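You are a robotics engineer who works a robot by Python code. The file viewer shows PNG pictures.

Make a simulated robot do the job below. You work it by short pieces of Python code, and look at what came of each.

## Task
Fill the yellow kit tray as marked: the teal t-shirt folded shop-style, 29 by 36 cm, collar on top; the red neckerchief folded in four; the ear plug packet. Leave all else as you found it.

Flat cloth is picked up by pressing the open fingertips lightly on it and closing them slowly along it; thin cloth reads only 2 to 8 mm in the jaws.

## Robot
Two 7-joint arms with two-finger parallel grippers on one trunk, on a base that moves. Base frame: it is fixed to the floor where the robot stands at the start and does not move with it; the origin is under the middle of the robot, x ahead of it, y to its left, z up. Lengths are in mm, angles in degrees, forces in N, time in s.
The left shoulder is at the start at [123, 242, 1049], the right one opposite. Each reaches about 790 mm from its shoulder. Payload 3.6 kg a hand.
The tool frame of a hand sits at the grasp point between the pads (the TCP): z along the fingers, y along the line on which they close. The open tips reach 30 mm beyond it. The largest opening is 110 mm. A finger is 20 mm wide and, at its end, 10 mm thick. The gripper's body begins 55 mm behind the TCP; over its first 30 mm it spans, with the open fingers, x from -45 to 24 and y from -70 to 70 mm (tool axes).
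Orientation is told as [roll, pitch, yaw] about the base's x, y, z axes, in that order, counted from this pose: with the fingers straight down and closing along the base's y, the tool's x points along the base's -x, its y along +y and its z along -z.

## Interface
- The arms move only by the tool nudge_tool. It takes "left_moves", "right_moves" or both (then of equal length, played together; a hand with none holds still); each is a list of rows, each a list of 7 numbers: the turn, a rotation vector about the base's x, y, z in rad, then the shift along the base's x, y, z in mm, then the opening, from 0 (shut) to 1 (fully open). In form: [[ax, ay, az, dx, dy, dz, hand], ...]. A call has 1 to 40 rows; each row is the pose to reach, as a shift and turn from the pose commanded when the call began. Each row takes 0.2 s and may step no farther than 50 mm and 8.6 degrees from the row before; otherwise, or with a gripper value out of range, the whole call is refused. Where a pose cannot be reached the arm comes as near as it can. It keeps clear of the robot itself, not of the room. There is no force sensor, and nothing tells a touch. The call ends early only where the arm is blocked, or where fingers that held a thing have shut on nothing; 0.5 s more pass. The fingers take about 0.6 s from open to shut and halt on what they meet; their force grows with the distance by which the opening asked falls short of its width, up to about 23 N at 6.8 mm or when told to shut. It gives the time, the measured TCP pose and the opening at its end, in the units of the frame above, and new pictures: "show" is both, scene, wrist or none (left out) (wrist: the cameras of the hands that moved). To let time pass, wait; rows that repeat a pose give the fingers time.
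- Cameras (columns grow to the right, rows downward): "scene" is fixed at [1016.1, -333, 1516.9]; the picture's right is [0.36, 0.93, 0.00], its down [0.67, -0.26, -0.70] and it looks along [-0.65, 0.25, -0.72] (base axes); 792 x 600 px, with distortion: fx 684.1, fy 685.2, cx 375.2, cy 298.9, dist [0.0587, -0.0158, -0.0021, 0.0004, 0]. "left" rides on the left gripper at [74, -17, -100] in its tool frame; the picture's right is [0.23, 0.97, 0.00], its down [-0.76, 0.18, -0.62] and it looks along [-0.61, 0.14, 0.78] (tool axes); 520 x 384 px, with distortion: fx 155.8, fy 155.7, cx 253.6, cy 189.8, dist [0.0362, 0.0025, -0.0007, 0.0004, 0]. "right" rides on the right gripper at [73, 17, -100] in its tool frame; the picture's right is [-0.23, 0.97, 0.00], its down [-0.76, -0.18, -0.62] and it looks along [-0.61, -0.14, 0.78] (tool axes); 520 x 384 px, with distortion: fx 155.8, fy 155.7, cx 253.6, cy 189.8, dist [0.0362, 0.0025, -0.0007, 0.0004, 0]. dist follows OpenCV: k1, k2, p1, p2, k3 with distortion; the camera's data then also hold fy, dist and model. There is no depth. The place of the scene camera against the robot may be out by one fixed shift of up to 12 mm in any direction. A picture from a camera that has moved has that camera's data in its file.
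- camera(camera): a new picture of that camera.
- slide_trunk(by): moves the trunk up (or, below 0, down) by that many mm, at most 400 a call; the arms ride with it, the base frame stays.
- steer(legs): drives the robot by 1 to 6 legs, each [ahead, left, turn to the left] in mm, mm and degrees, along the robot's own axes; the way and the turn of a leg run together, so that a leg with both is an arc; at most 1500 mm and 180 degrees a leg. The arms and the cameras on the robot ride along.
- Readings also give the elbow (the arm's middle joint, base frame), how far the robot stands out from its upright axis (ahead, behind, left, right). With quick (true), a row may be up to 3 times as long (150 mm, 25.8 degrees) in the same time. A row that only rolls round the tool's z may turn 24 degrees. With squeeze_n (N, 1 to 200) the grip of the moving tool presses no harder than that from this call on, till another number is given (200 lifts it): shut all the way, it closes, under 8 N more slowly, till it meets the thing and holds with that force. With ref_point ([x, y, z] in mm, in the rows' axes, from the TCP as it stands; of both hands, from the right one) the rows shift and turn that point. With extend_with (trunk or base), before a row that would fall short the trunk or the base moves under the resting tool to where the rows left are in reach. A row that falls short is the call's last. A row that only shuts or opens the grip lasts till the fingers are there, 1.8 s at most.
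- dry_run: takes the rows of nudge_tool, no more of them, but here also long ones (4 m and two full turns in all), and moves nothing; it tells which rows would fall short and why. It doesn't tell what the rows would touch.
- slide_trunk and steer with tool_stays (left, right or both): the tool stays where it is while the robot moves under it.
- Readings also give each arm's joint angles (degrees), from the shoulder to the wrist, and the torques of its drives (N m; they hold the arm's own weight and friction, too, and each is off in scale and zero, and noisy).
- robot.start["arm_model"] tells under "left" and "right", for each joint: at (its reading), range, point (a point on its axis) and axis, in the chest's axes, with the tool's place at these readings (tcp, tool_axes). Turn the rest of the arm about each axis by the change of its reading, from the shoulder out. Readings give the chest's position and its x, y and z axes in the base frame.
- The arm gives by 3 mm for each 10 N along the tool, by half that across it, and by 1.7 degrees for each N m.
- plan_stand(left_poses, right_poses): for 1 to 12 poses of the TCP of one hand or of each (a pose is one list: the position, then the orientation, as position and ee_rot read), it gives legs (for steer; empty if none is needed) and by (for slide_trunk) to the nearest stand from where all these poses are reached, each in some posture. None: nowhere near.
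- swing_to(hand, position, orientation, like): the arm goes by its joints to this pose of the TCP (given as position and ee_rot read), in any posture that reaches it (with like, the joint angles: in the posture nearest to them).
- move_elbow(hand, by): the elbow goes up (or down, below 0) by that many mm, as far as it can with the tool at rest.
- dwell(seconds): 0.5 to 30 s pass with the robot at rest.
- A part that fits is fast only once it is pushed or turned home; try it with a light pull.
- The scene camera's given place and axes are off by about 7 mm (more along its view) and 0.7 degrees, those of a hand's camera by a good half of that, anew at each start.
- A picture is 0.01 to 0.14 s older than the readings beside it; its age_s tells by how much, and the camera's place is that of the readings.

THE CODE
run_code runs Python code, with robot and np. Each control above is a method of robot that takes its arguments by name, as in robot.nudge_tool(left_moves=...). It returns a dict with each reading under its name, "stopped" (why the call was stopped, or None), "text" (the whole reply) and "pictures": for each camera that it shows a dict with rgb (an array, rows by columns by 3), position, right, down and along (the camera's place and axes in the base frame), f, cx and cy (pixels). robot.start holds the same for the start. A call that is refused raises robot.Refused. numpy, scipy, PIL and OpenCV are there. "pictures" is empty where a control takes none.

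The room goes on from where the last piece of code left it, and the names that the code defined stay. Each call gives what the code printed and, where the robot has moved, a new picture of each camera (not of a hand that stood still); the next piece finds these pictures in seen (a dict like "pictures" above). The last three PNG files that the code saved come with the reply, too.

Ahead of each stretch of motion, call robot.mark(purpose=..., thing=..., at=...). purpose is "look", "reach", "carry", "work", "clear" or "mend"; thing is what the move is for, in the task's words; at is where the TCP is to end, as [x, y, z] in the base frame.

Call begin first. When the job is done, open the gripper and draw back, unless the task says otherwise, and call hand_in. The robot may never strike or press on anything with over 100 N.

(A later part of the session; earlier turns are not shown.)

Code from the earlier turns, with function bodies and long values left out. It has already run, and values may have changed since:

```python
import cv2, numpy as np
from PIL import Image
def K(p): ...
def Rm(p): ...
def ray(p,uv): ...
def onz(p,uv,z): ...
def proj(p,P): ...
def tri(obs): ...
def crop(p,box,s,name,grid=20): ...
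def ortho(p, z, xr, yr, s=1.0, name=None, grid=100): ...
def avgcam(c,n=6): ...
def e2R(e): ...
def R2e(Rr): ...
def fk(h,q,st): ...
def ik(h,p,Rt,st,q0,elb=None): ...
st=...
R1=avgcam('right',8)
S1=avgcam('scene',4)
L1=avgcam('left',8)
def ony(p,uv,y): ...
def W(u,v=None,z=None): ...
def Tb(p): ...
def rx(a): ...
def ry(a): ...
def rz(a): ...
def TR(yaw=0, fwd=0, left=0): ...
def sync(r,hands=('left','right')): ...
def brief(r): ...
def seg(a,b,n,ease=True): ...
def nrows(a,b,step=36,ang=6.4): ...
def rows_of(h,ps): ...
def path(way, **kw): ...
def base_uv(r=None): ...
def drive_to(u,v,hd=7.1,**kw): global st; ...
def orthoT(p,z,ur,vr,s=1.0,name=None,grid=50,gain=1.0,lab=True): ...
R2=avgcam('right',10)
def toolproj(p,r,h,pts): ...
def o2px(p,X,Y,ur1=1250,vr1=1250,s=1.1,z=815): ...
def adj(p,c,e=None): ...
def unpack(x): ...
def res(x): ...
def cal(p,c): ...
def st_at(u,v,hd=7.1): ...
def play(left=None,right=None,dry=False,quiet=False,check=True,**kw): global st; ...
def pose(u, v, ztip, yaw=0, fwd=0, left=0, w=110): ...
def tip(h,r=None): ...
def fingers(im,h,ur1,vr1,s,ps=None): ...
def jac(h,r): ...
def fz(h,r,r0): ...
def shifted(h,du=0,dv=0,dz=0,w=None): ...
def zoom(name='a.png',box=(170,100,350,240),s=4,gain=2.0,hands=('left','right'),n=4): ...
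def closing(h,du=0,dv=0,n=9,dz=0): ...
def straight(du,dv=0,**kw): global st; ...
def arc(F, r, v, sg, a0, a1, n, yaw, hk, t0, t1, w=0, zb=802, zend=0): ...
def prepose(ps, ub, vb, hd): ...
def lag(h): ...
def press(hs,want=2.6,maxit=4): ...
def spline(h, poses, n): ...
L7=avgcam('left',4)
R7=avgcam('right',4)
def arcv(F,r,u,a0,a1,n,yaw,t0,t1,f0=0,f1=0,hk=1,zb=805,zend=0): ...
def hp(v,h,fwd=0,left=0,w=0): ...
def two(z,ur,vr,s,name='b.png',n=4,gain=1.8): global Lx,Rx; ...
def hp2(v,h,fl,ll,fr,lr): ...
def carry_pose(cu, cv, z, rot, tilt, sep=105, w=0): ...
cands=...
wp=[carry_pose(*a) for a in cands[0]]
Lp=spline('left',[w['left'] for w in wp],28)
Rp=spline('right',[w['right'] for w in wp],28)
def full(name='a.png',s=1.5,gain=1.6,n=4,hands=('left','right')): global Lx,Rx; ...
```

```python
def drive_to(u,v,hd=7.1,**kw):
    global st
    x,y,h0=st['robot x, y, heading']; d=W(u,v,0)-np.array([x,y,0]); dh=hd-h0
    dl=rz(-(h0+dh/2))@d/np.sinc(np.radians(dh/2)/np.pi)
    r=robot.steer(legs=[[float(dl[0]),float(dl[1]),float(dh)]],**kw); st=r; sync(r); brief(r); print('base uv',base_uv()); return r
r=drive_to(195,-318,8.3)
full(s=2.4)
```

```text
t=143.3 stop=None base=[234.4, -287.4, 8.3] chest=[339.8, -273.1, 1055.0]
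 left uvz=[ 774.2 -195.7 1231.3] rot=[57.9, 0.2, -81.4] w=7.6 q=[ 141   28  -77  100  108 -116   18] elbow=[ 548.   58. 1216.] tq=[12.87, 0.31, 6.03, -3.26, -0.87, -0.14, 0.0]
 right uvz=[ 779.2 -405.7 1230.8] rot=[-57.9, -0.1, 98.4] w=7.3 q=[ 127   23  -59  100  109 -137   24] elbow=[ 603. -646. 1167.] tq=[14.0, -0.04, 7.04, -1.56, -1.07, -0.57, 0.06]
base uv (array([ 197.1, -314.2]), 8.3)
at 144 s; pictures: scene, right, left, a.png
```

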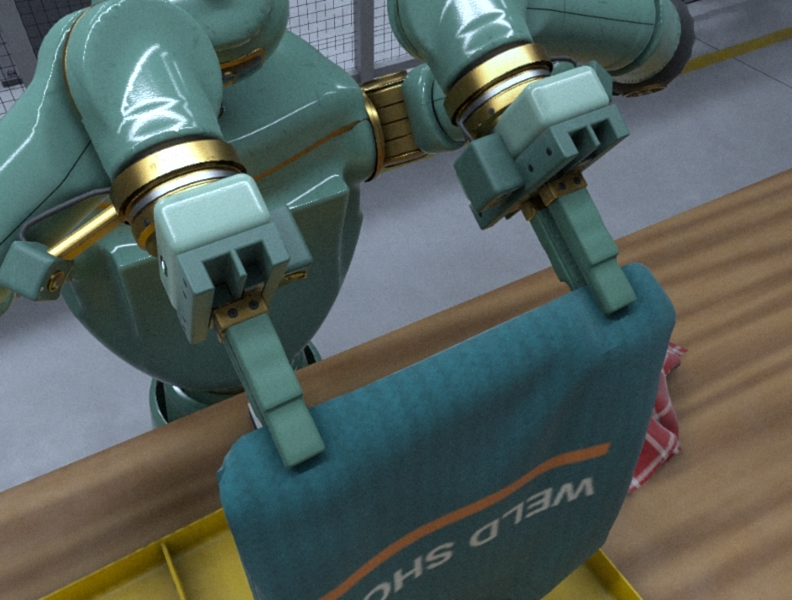

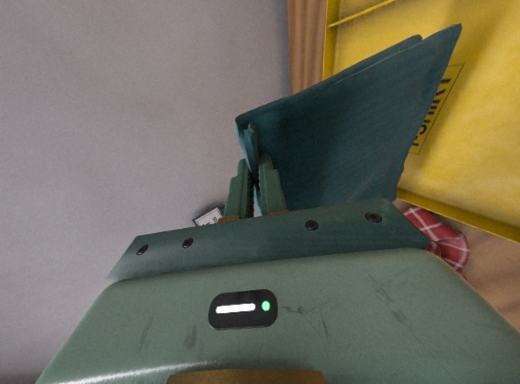

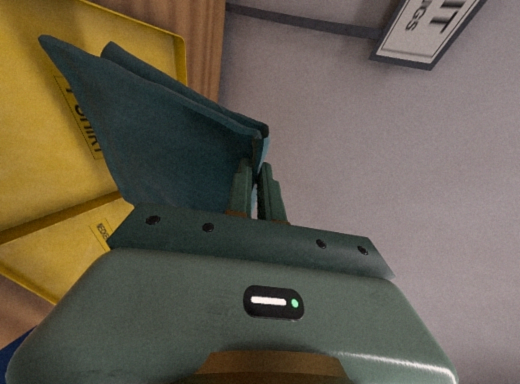

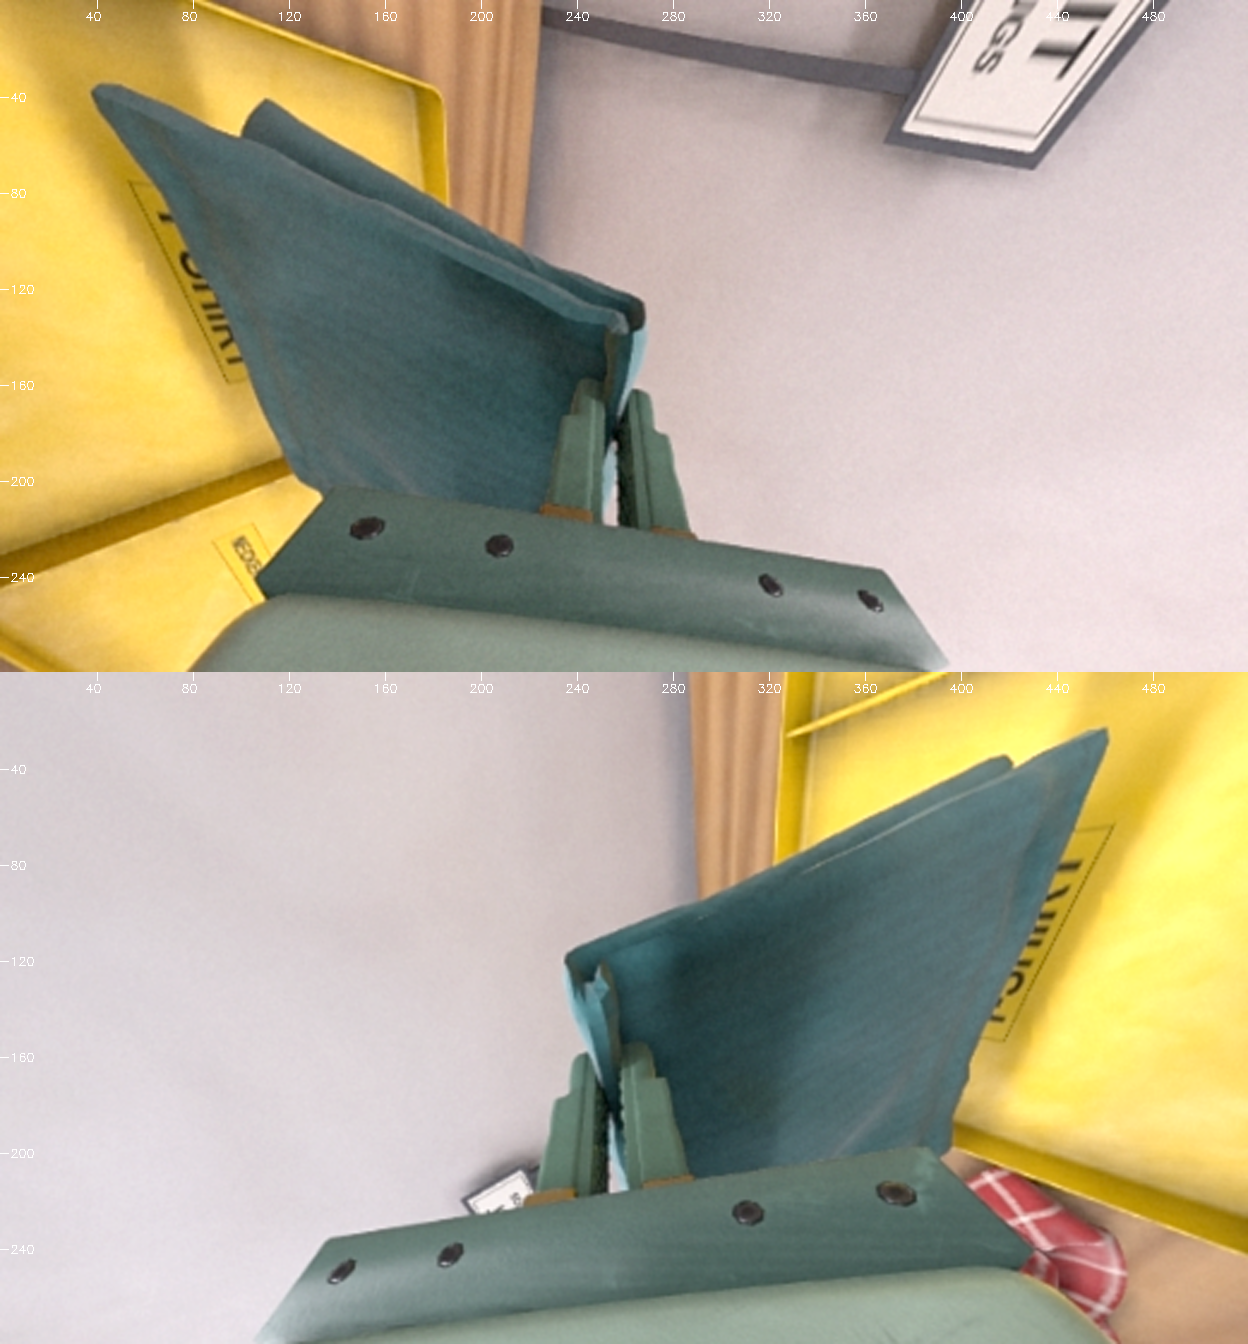

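```python
for z in(900,915,930):
    print(z,'L hem',Tb(onz(Lx,(41,36),z)),'L sh',Tb(onz(Lx,(110,41),z)),'R hem',Tb(onz(Rx,(460,24),z)),'R sh',Tb(onz(Rx,(418,35),z)))
X,e=tri([(Lx,(41,36)),(Rx,(395,199))]);print(Tb(X),e)
X,e=tri([(Rx,(460,24)),(Lx,(123,196))]);print(Tb(X),e)
print(tip('left'),tip('right'))
a=orthoT(Lx,845,(560,1250),(-700,0),1.1,None); b=orthoT(Rx,845,(560,1250),(-700,0),1.1,None)
Image.fromarray(np.hstack([a,b])).save('b.png')
```

```text
900 L hem [ 780.8 -161.5  900. ] L sh [ 852.3 -146.8  900. ] R hem [ 800.9 -447.6  900. ] R sh [ 838.8 -447.1  900. ]
915 L hem [ 776.7 -159.9  915. ] L sh [ 845.2 -145.8  915. ] R hem [ 796.3 -449.   915. ] R sh [ 832.7 -448.5  915. ]
930 L hem [ 772.5 -158.3  930. ] L sh [ 838.1 -144.8  930. ] R hem [ 791.8 -450.3  930. ] R sh [ 826.6 -449.8  930. ]
[ 778.2 -161.4  901.1] [array([-3.1, -0.8]), array([-1.3, -0.3])]
[ 804.9 -446.6  888.8] [array([-0.8,  0.2]), array([-0.3,  0.1])]
[ 799.7 -195.  1215.4] [ 804.6 -405.1 1214.9]
at 144 s; pictures: b.png
```

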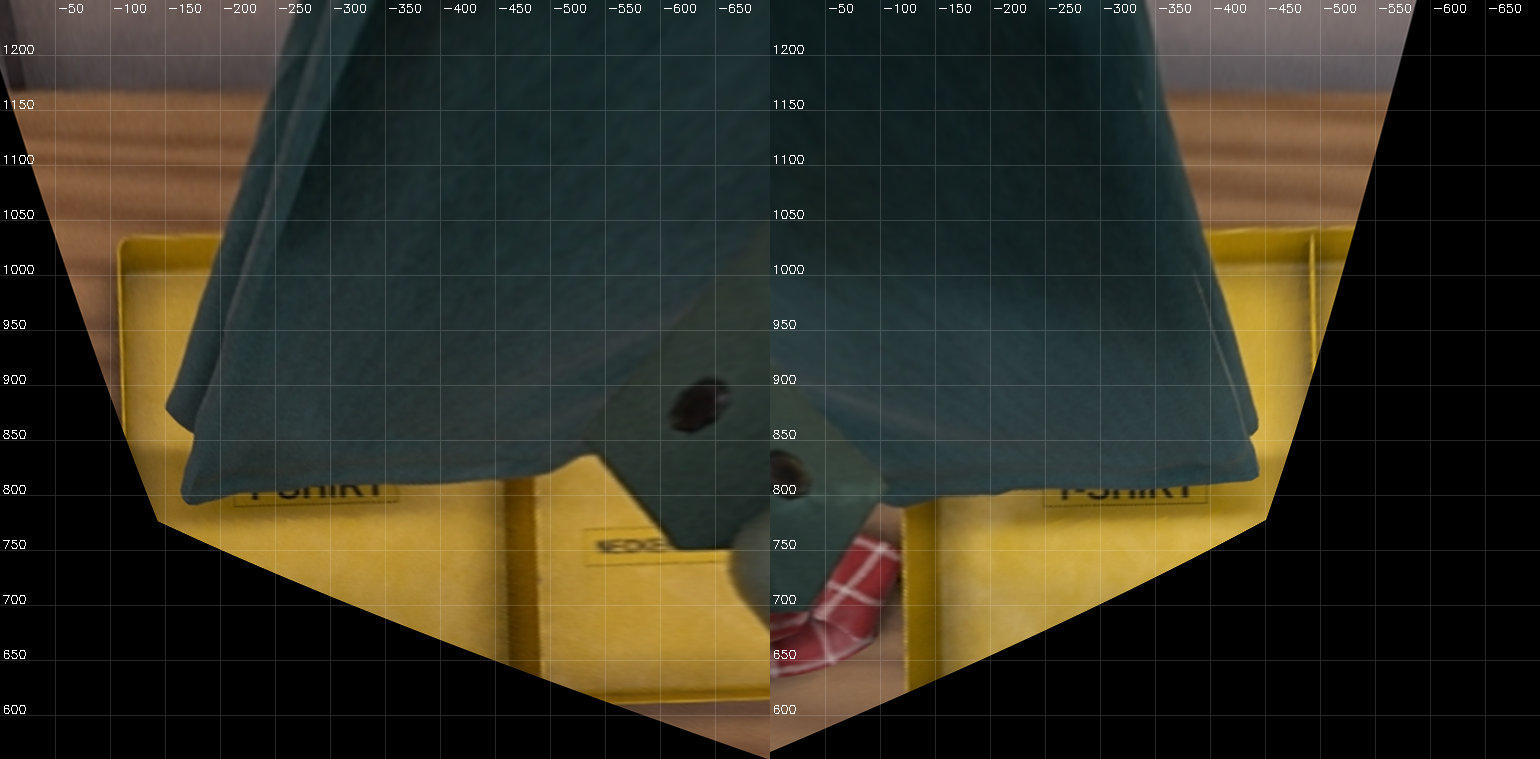

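```python
def cp(u,z,tilt,w=0): return carry_pose(u,-309+(u-660)*0.021,z,91.2,tilt,w=w)
A=[cp(940,1212,66),cp(1050,1195,74),cp(1058,1155,72)]
Bw=[cp(1000,1115,64),cp(900,1035,55),cp(780,930,42),cp(700,855,30),cp(664,828,24)]
Lp=spline('left',[w['left'] for w in A],15); Rp=spline('right',[w['right'] for w in A],15)
play(left=Lp+[w['left'] for w in Bw],right=Rp+[w['right'] for w in Bw],dry=True)
```

```text
every row is in reach
at 144 s; pictures: scene
```

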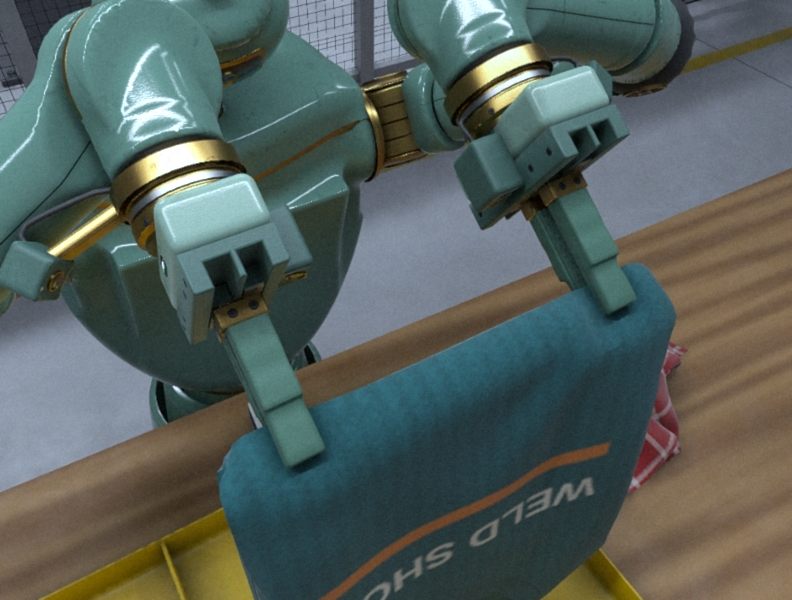

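```python
r=play(left=Lp,right=Rp)
full(s=2.4)
```

```text
t=147.9 stop=None base=[234.4, -287.4, 8.3] chest=[339.5, -272.8, 1056.4]
 left uvz=[1027.8 -195.5 1164.2] rot=[72.1, 0.0, -81.8] w=7.3 q=[120   8 -78  48  58 -64 -23] elbow=[ 618.  -48. 1129.] tq=[20.09, 1.38, 5.28, -0.09, -0.71, 0.37, 0.03]
 right uvz=[1030.9 -405.7 1164.6] rot=[-72.0, 0.2, 98.2] w=7.3 q=[113   7 -59  50  47 -71 -29] elbow=[ 637. -560. 1098.] tq=[19.48, 0.5, 6.19, 2.47, -0.92, 0.15, 0.1]
at 149 s; pictures: scene, right, left, a.png
```

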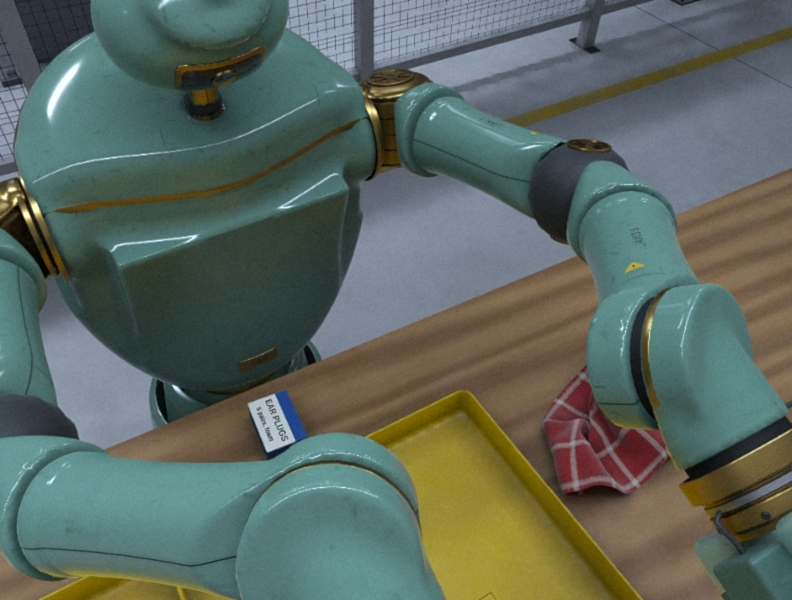

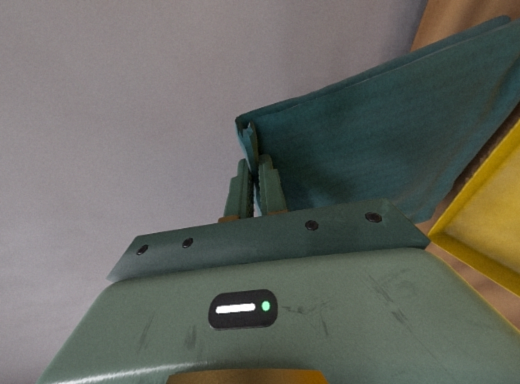

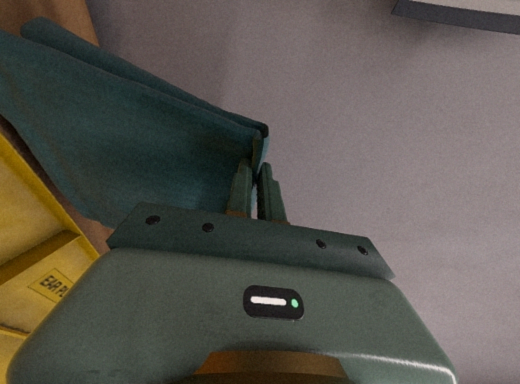

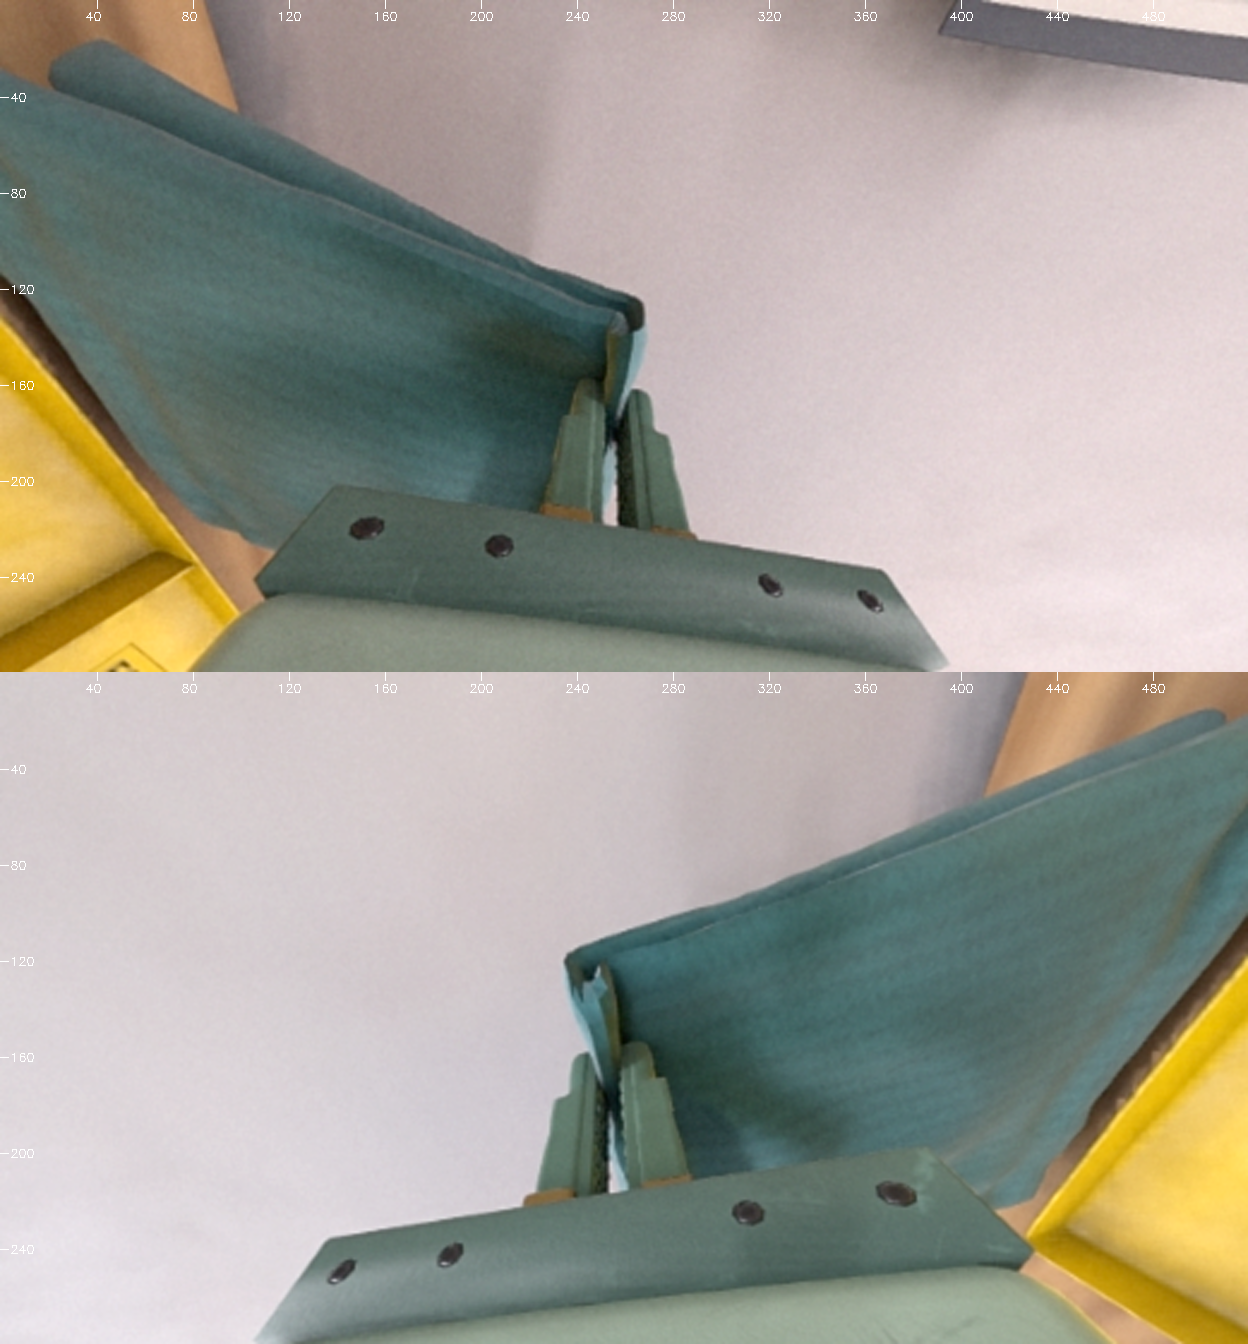

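```python
Lp=spline('left',[w['left'] for w in Bw[:-1]],22); Rp=spline('right',[w['right'] for w in Bw[:-1]],22)
r=play(left=Lp,right=Rp)
two(815,(560,1100),(-560,-60),1.55)
```

```text
t=154.0 stop=None base=[234.4, -287.4, 8.3] chest=[340.1, -272.7, 1054.5]
 left uvz=[ 682.9 -202.9  881.4] rot=[29.9, 0.0, -81.8] w=7.3 q=[ 110   34  -93  131   97 -111   44] elbow=[ 588.   85. 1060.] tq=[12.73, -0.43, 6.02, -0.76, -0.38, -0.14, -0.12]
 right uvz=[ 686.8 -413.1  880.8] rot=[-30.1, 0.2, 98.3] w=7.3 q=[  90   33  -74  132  102 -134   47] elbow=[ 598. -696.  978.] tq=[12.27, -0.32, 7.61, 0.9, -0.75, -0.41, 0.11]
at 155 s; pictures: scene, right, left, b.png
```

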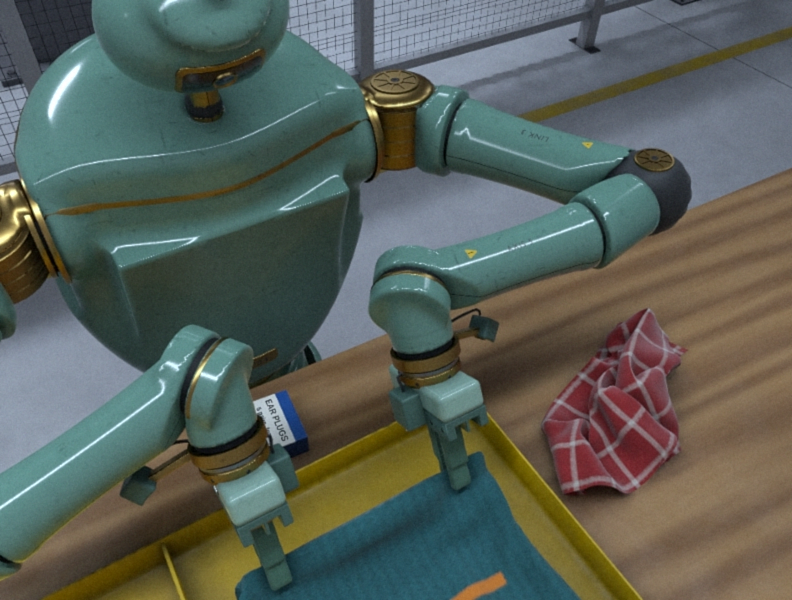

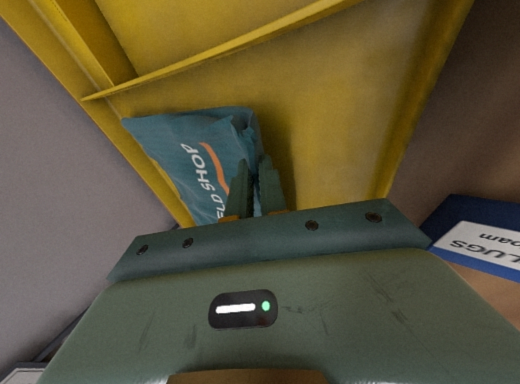

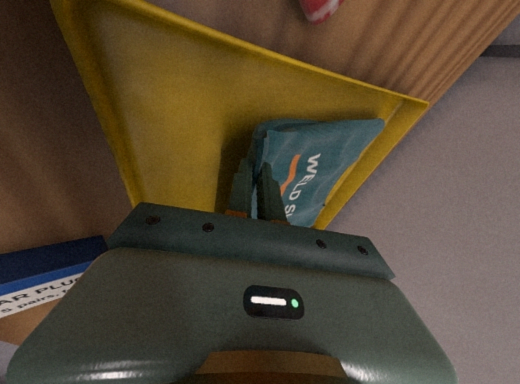

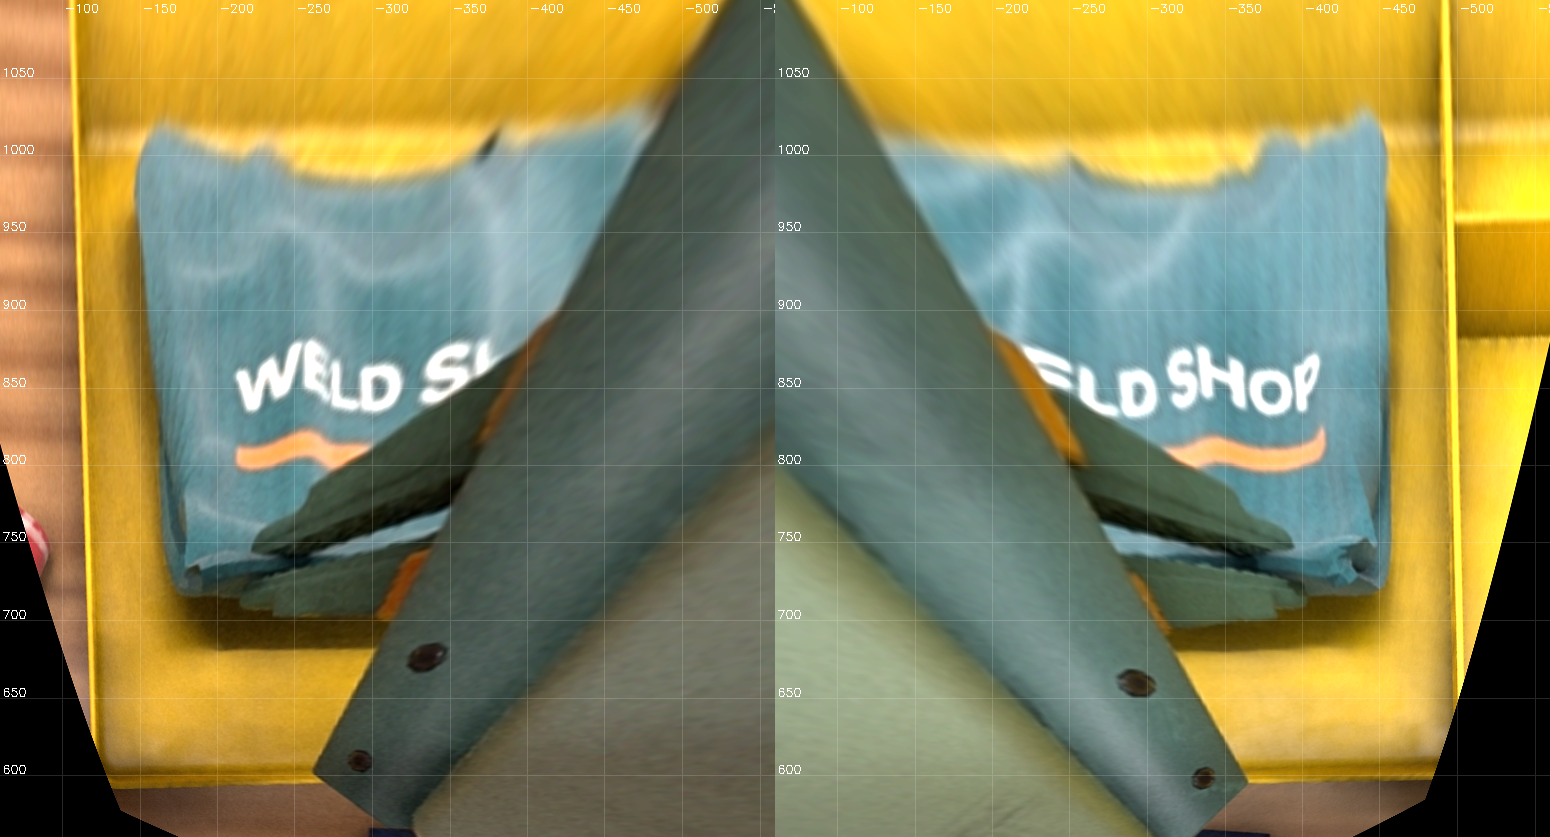

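```python
r=play(**path([dict(cp(660,824,26),n=4)]),quiet=True)
robot.mark(purpose="clear",thing="teal t-shirt: let go in its bay",at=cp(660,980,30)['left'][0].tolist())
r=play(**path([dict(cp(660,824,26,w=26),n=3),dict(cp(642,858,24,w=28),n=3)]))
two(815,(560,1100),(-560,-60),1.55)
```

```text
t=158.5 stop=None base=[234.5, -287.4, 8.3] chest=[339.6, -272.6, 1055.1]
 left uvz=[ 627.3 -203.2  885.5] rot=[24.1, -0.1, -81.7] w=29.2 q=[ 114   33  -95  138  107 -111   52] elbow=[ 589.   81. 1082.] tq=[11.76, 0.24, 5.42, -0.95, -0.35, -0.16, -0.03]
 right uvz=[ 630.9 -414.2  885.4] rot=[-23.9, 0.1, 98.3] w=28.6 q=[  97   34  -78  139  115 -134   59] elbow=[ 604. -696. 1008.] tq=[11.74, 0.26, 7.08, -0.09, -0.65, -0.47, 0.14]
at 158 s; pictures: scene, right, left, b.png
```

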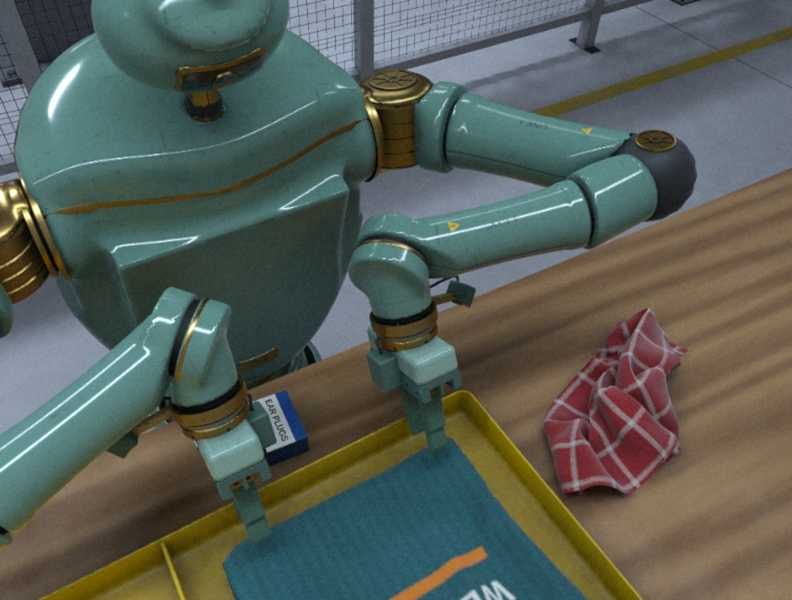

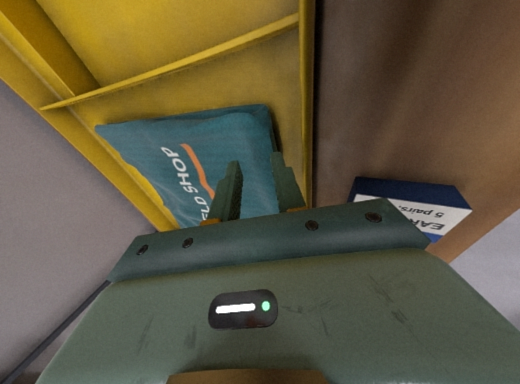

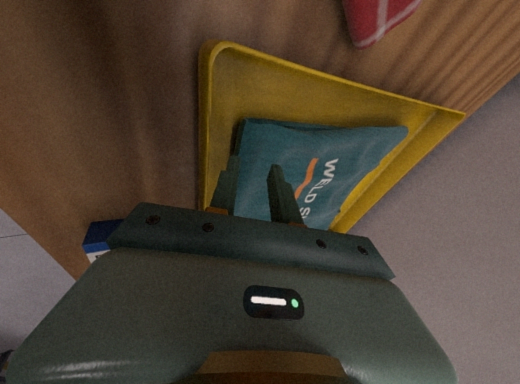

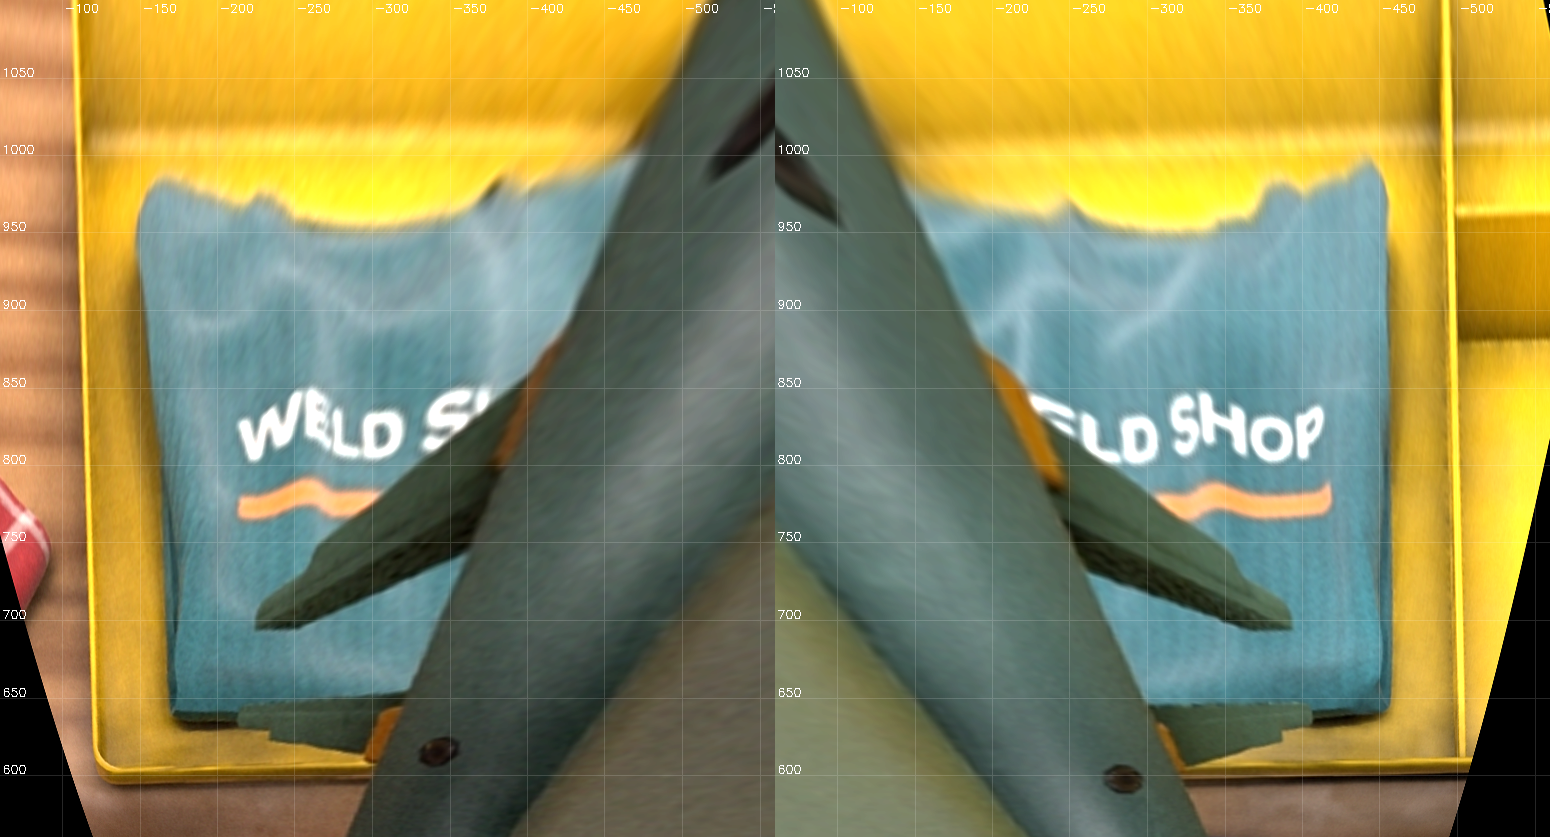

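```python
robot.mark(purpose="look",thing="teal t-shirt: measure the folded size",at=pose(830,-180,1000,-90,10)[0].tolist())
Lp=spline('left',[pose(680,-200,920,-90,18,w=60),pose(840,-190,990,-90,8,w=110)],9); Rp=spline('right',[pose(680,-415,920,90,18,w=60),pose(840,-425,990,90,8,w=110)],9)
r=play(left=Lp,right=Rp)
two(818,(560,1100),(-560,-60),1.55,n=8,gain=1.5)
full(s=2.6,n=8)
```

```text
t=161.1 stop=None base=[234.4, -287.4, 8.3] chest=[340.3, -272.5, 1054.3]
 left uvz=[ 836.5 -189.  1019.5] rot=[7.9, -0.1, -83.2] w=109.9 q=[ 121   18  -83   68  136 -124    2] elbow=[ 610.    6. 1128.] tq=[17.65, 0.79, 5.88, -0.83, -0.02, 0.15, -0.07]
 right uvz=[ 835.4 -425.2 1019.8] rot=[-8.0, -0.1, 97.2] w=109.6 q=[ 113   19  -68   71  136 -142   17] elbow=[ 631. -622. 1090.] tq=[17.74, -0.17, 7.38, 0.83, -0.46, -0.23, 0.16]
at 161 s; pictures: scene, right, left, b.png, a.png
```

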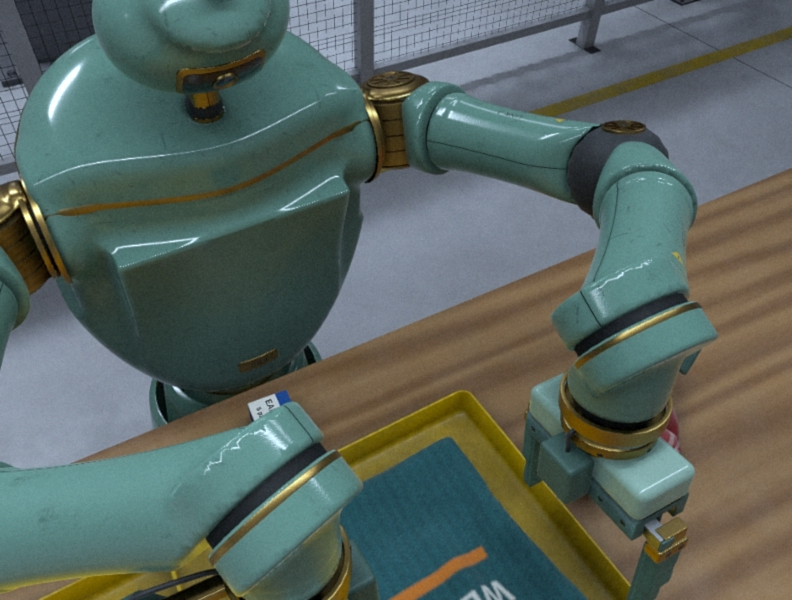

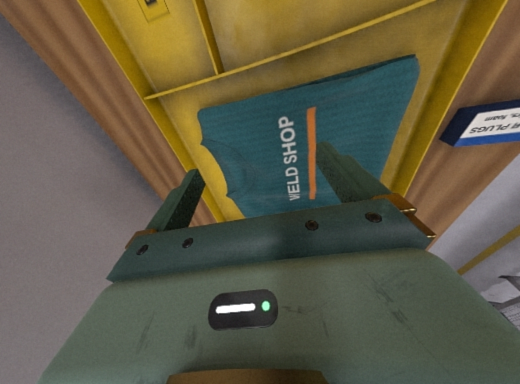

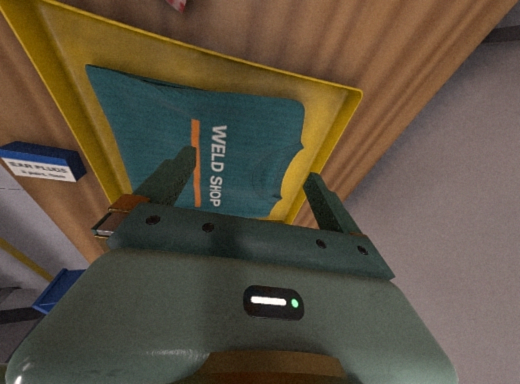

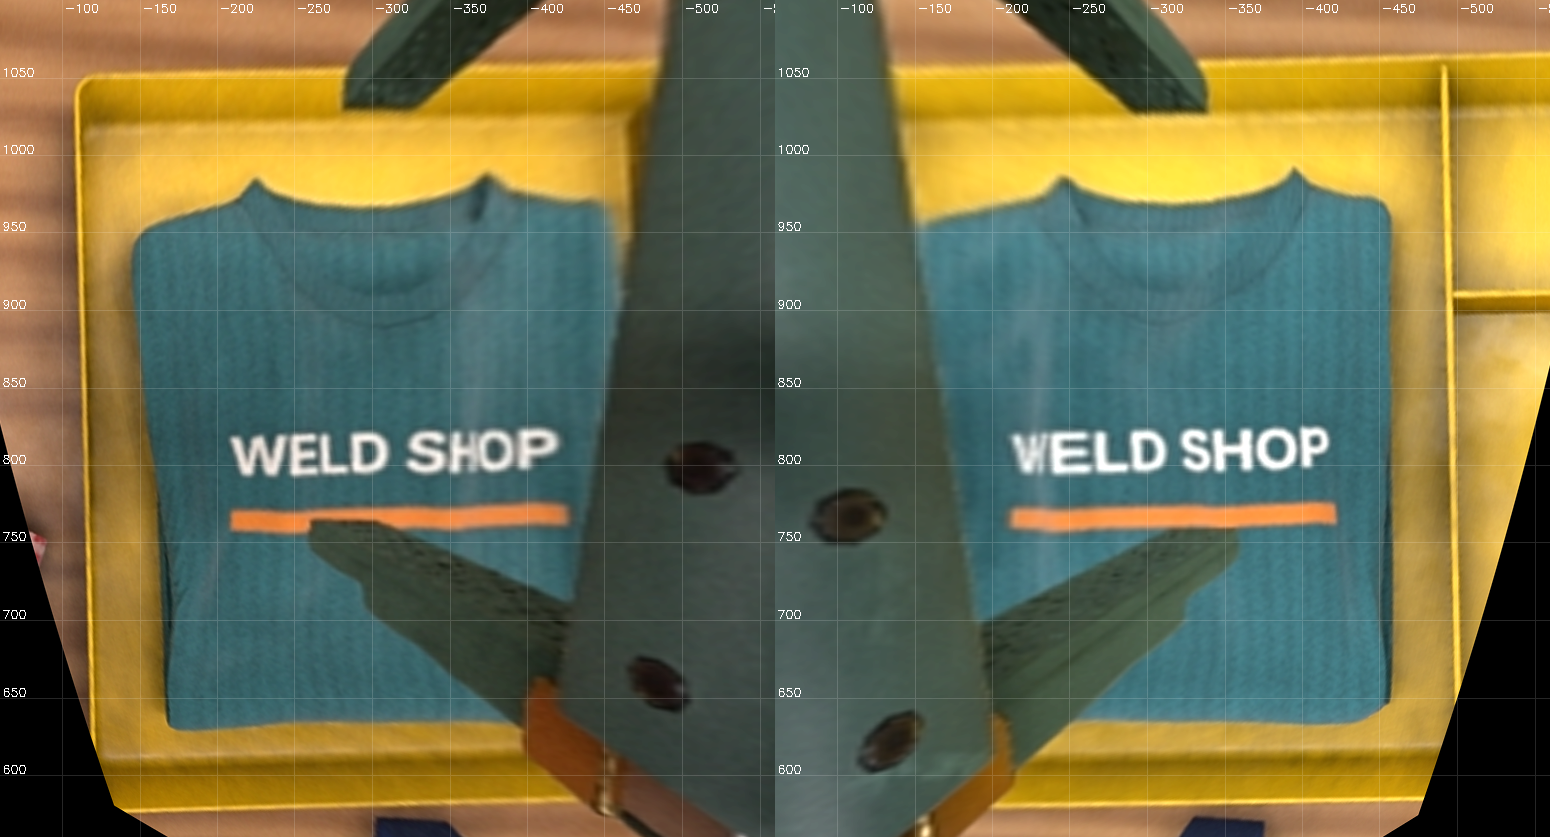

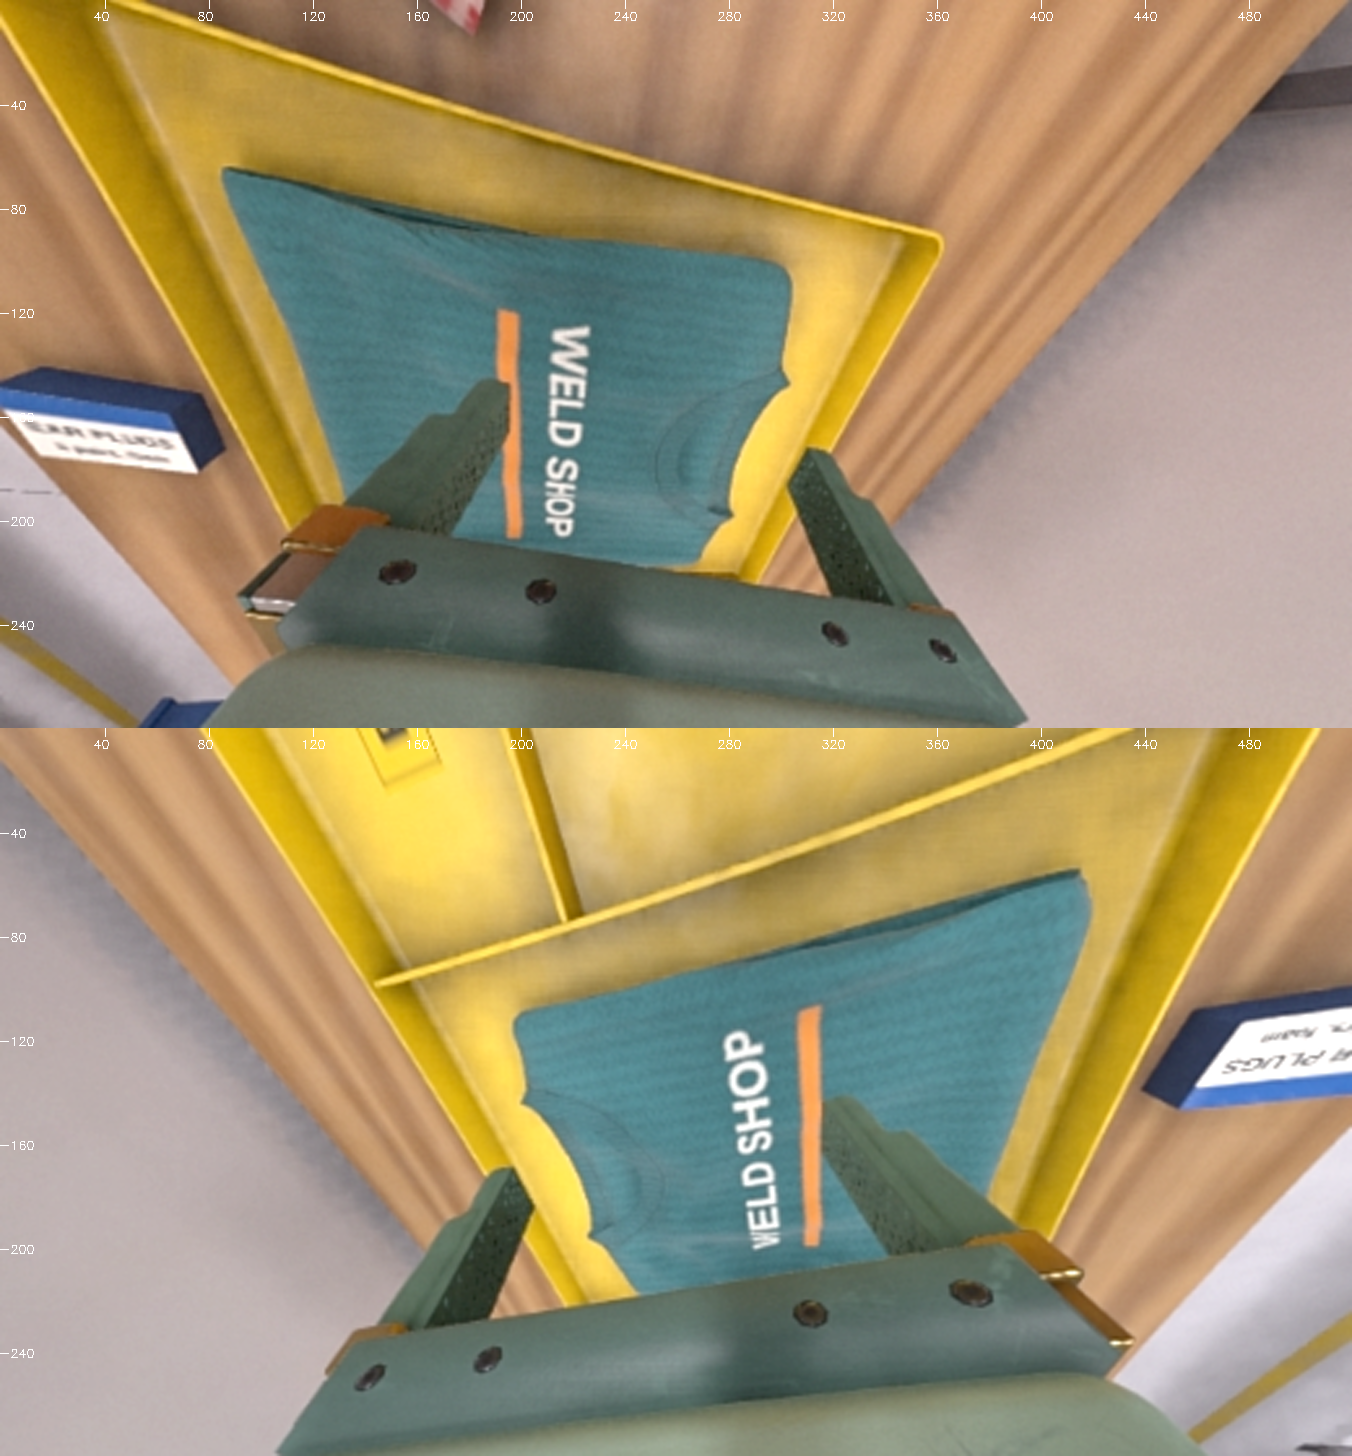

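```python
g=lambda p,k=1.5: np.clip(255*(p['rgb']/255.)**.85*k*.9,0,255).astype(np.uint8)
crop(g(S1),(525,295,705,510),6,'a.png',20)
ims=[]
for p,c in((L1,'left'),(R1,'right'),(R2,'right'),(R7,'right'),(L7,'left'),(S1,'scene')):
    ims.append(orthoT(cal(p,c),820,(530,830),(-130,230),1.45,None,gain=1.4))
Image.fromarray(np.vstack([np.hstack(ims[:3]),np.hstack(ims[3:])])).save('b.png')
```

```text
at 161 s; pictures: a.png, b.png
```

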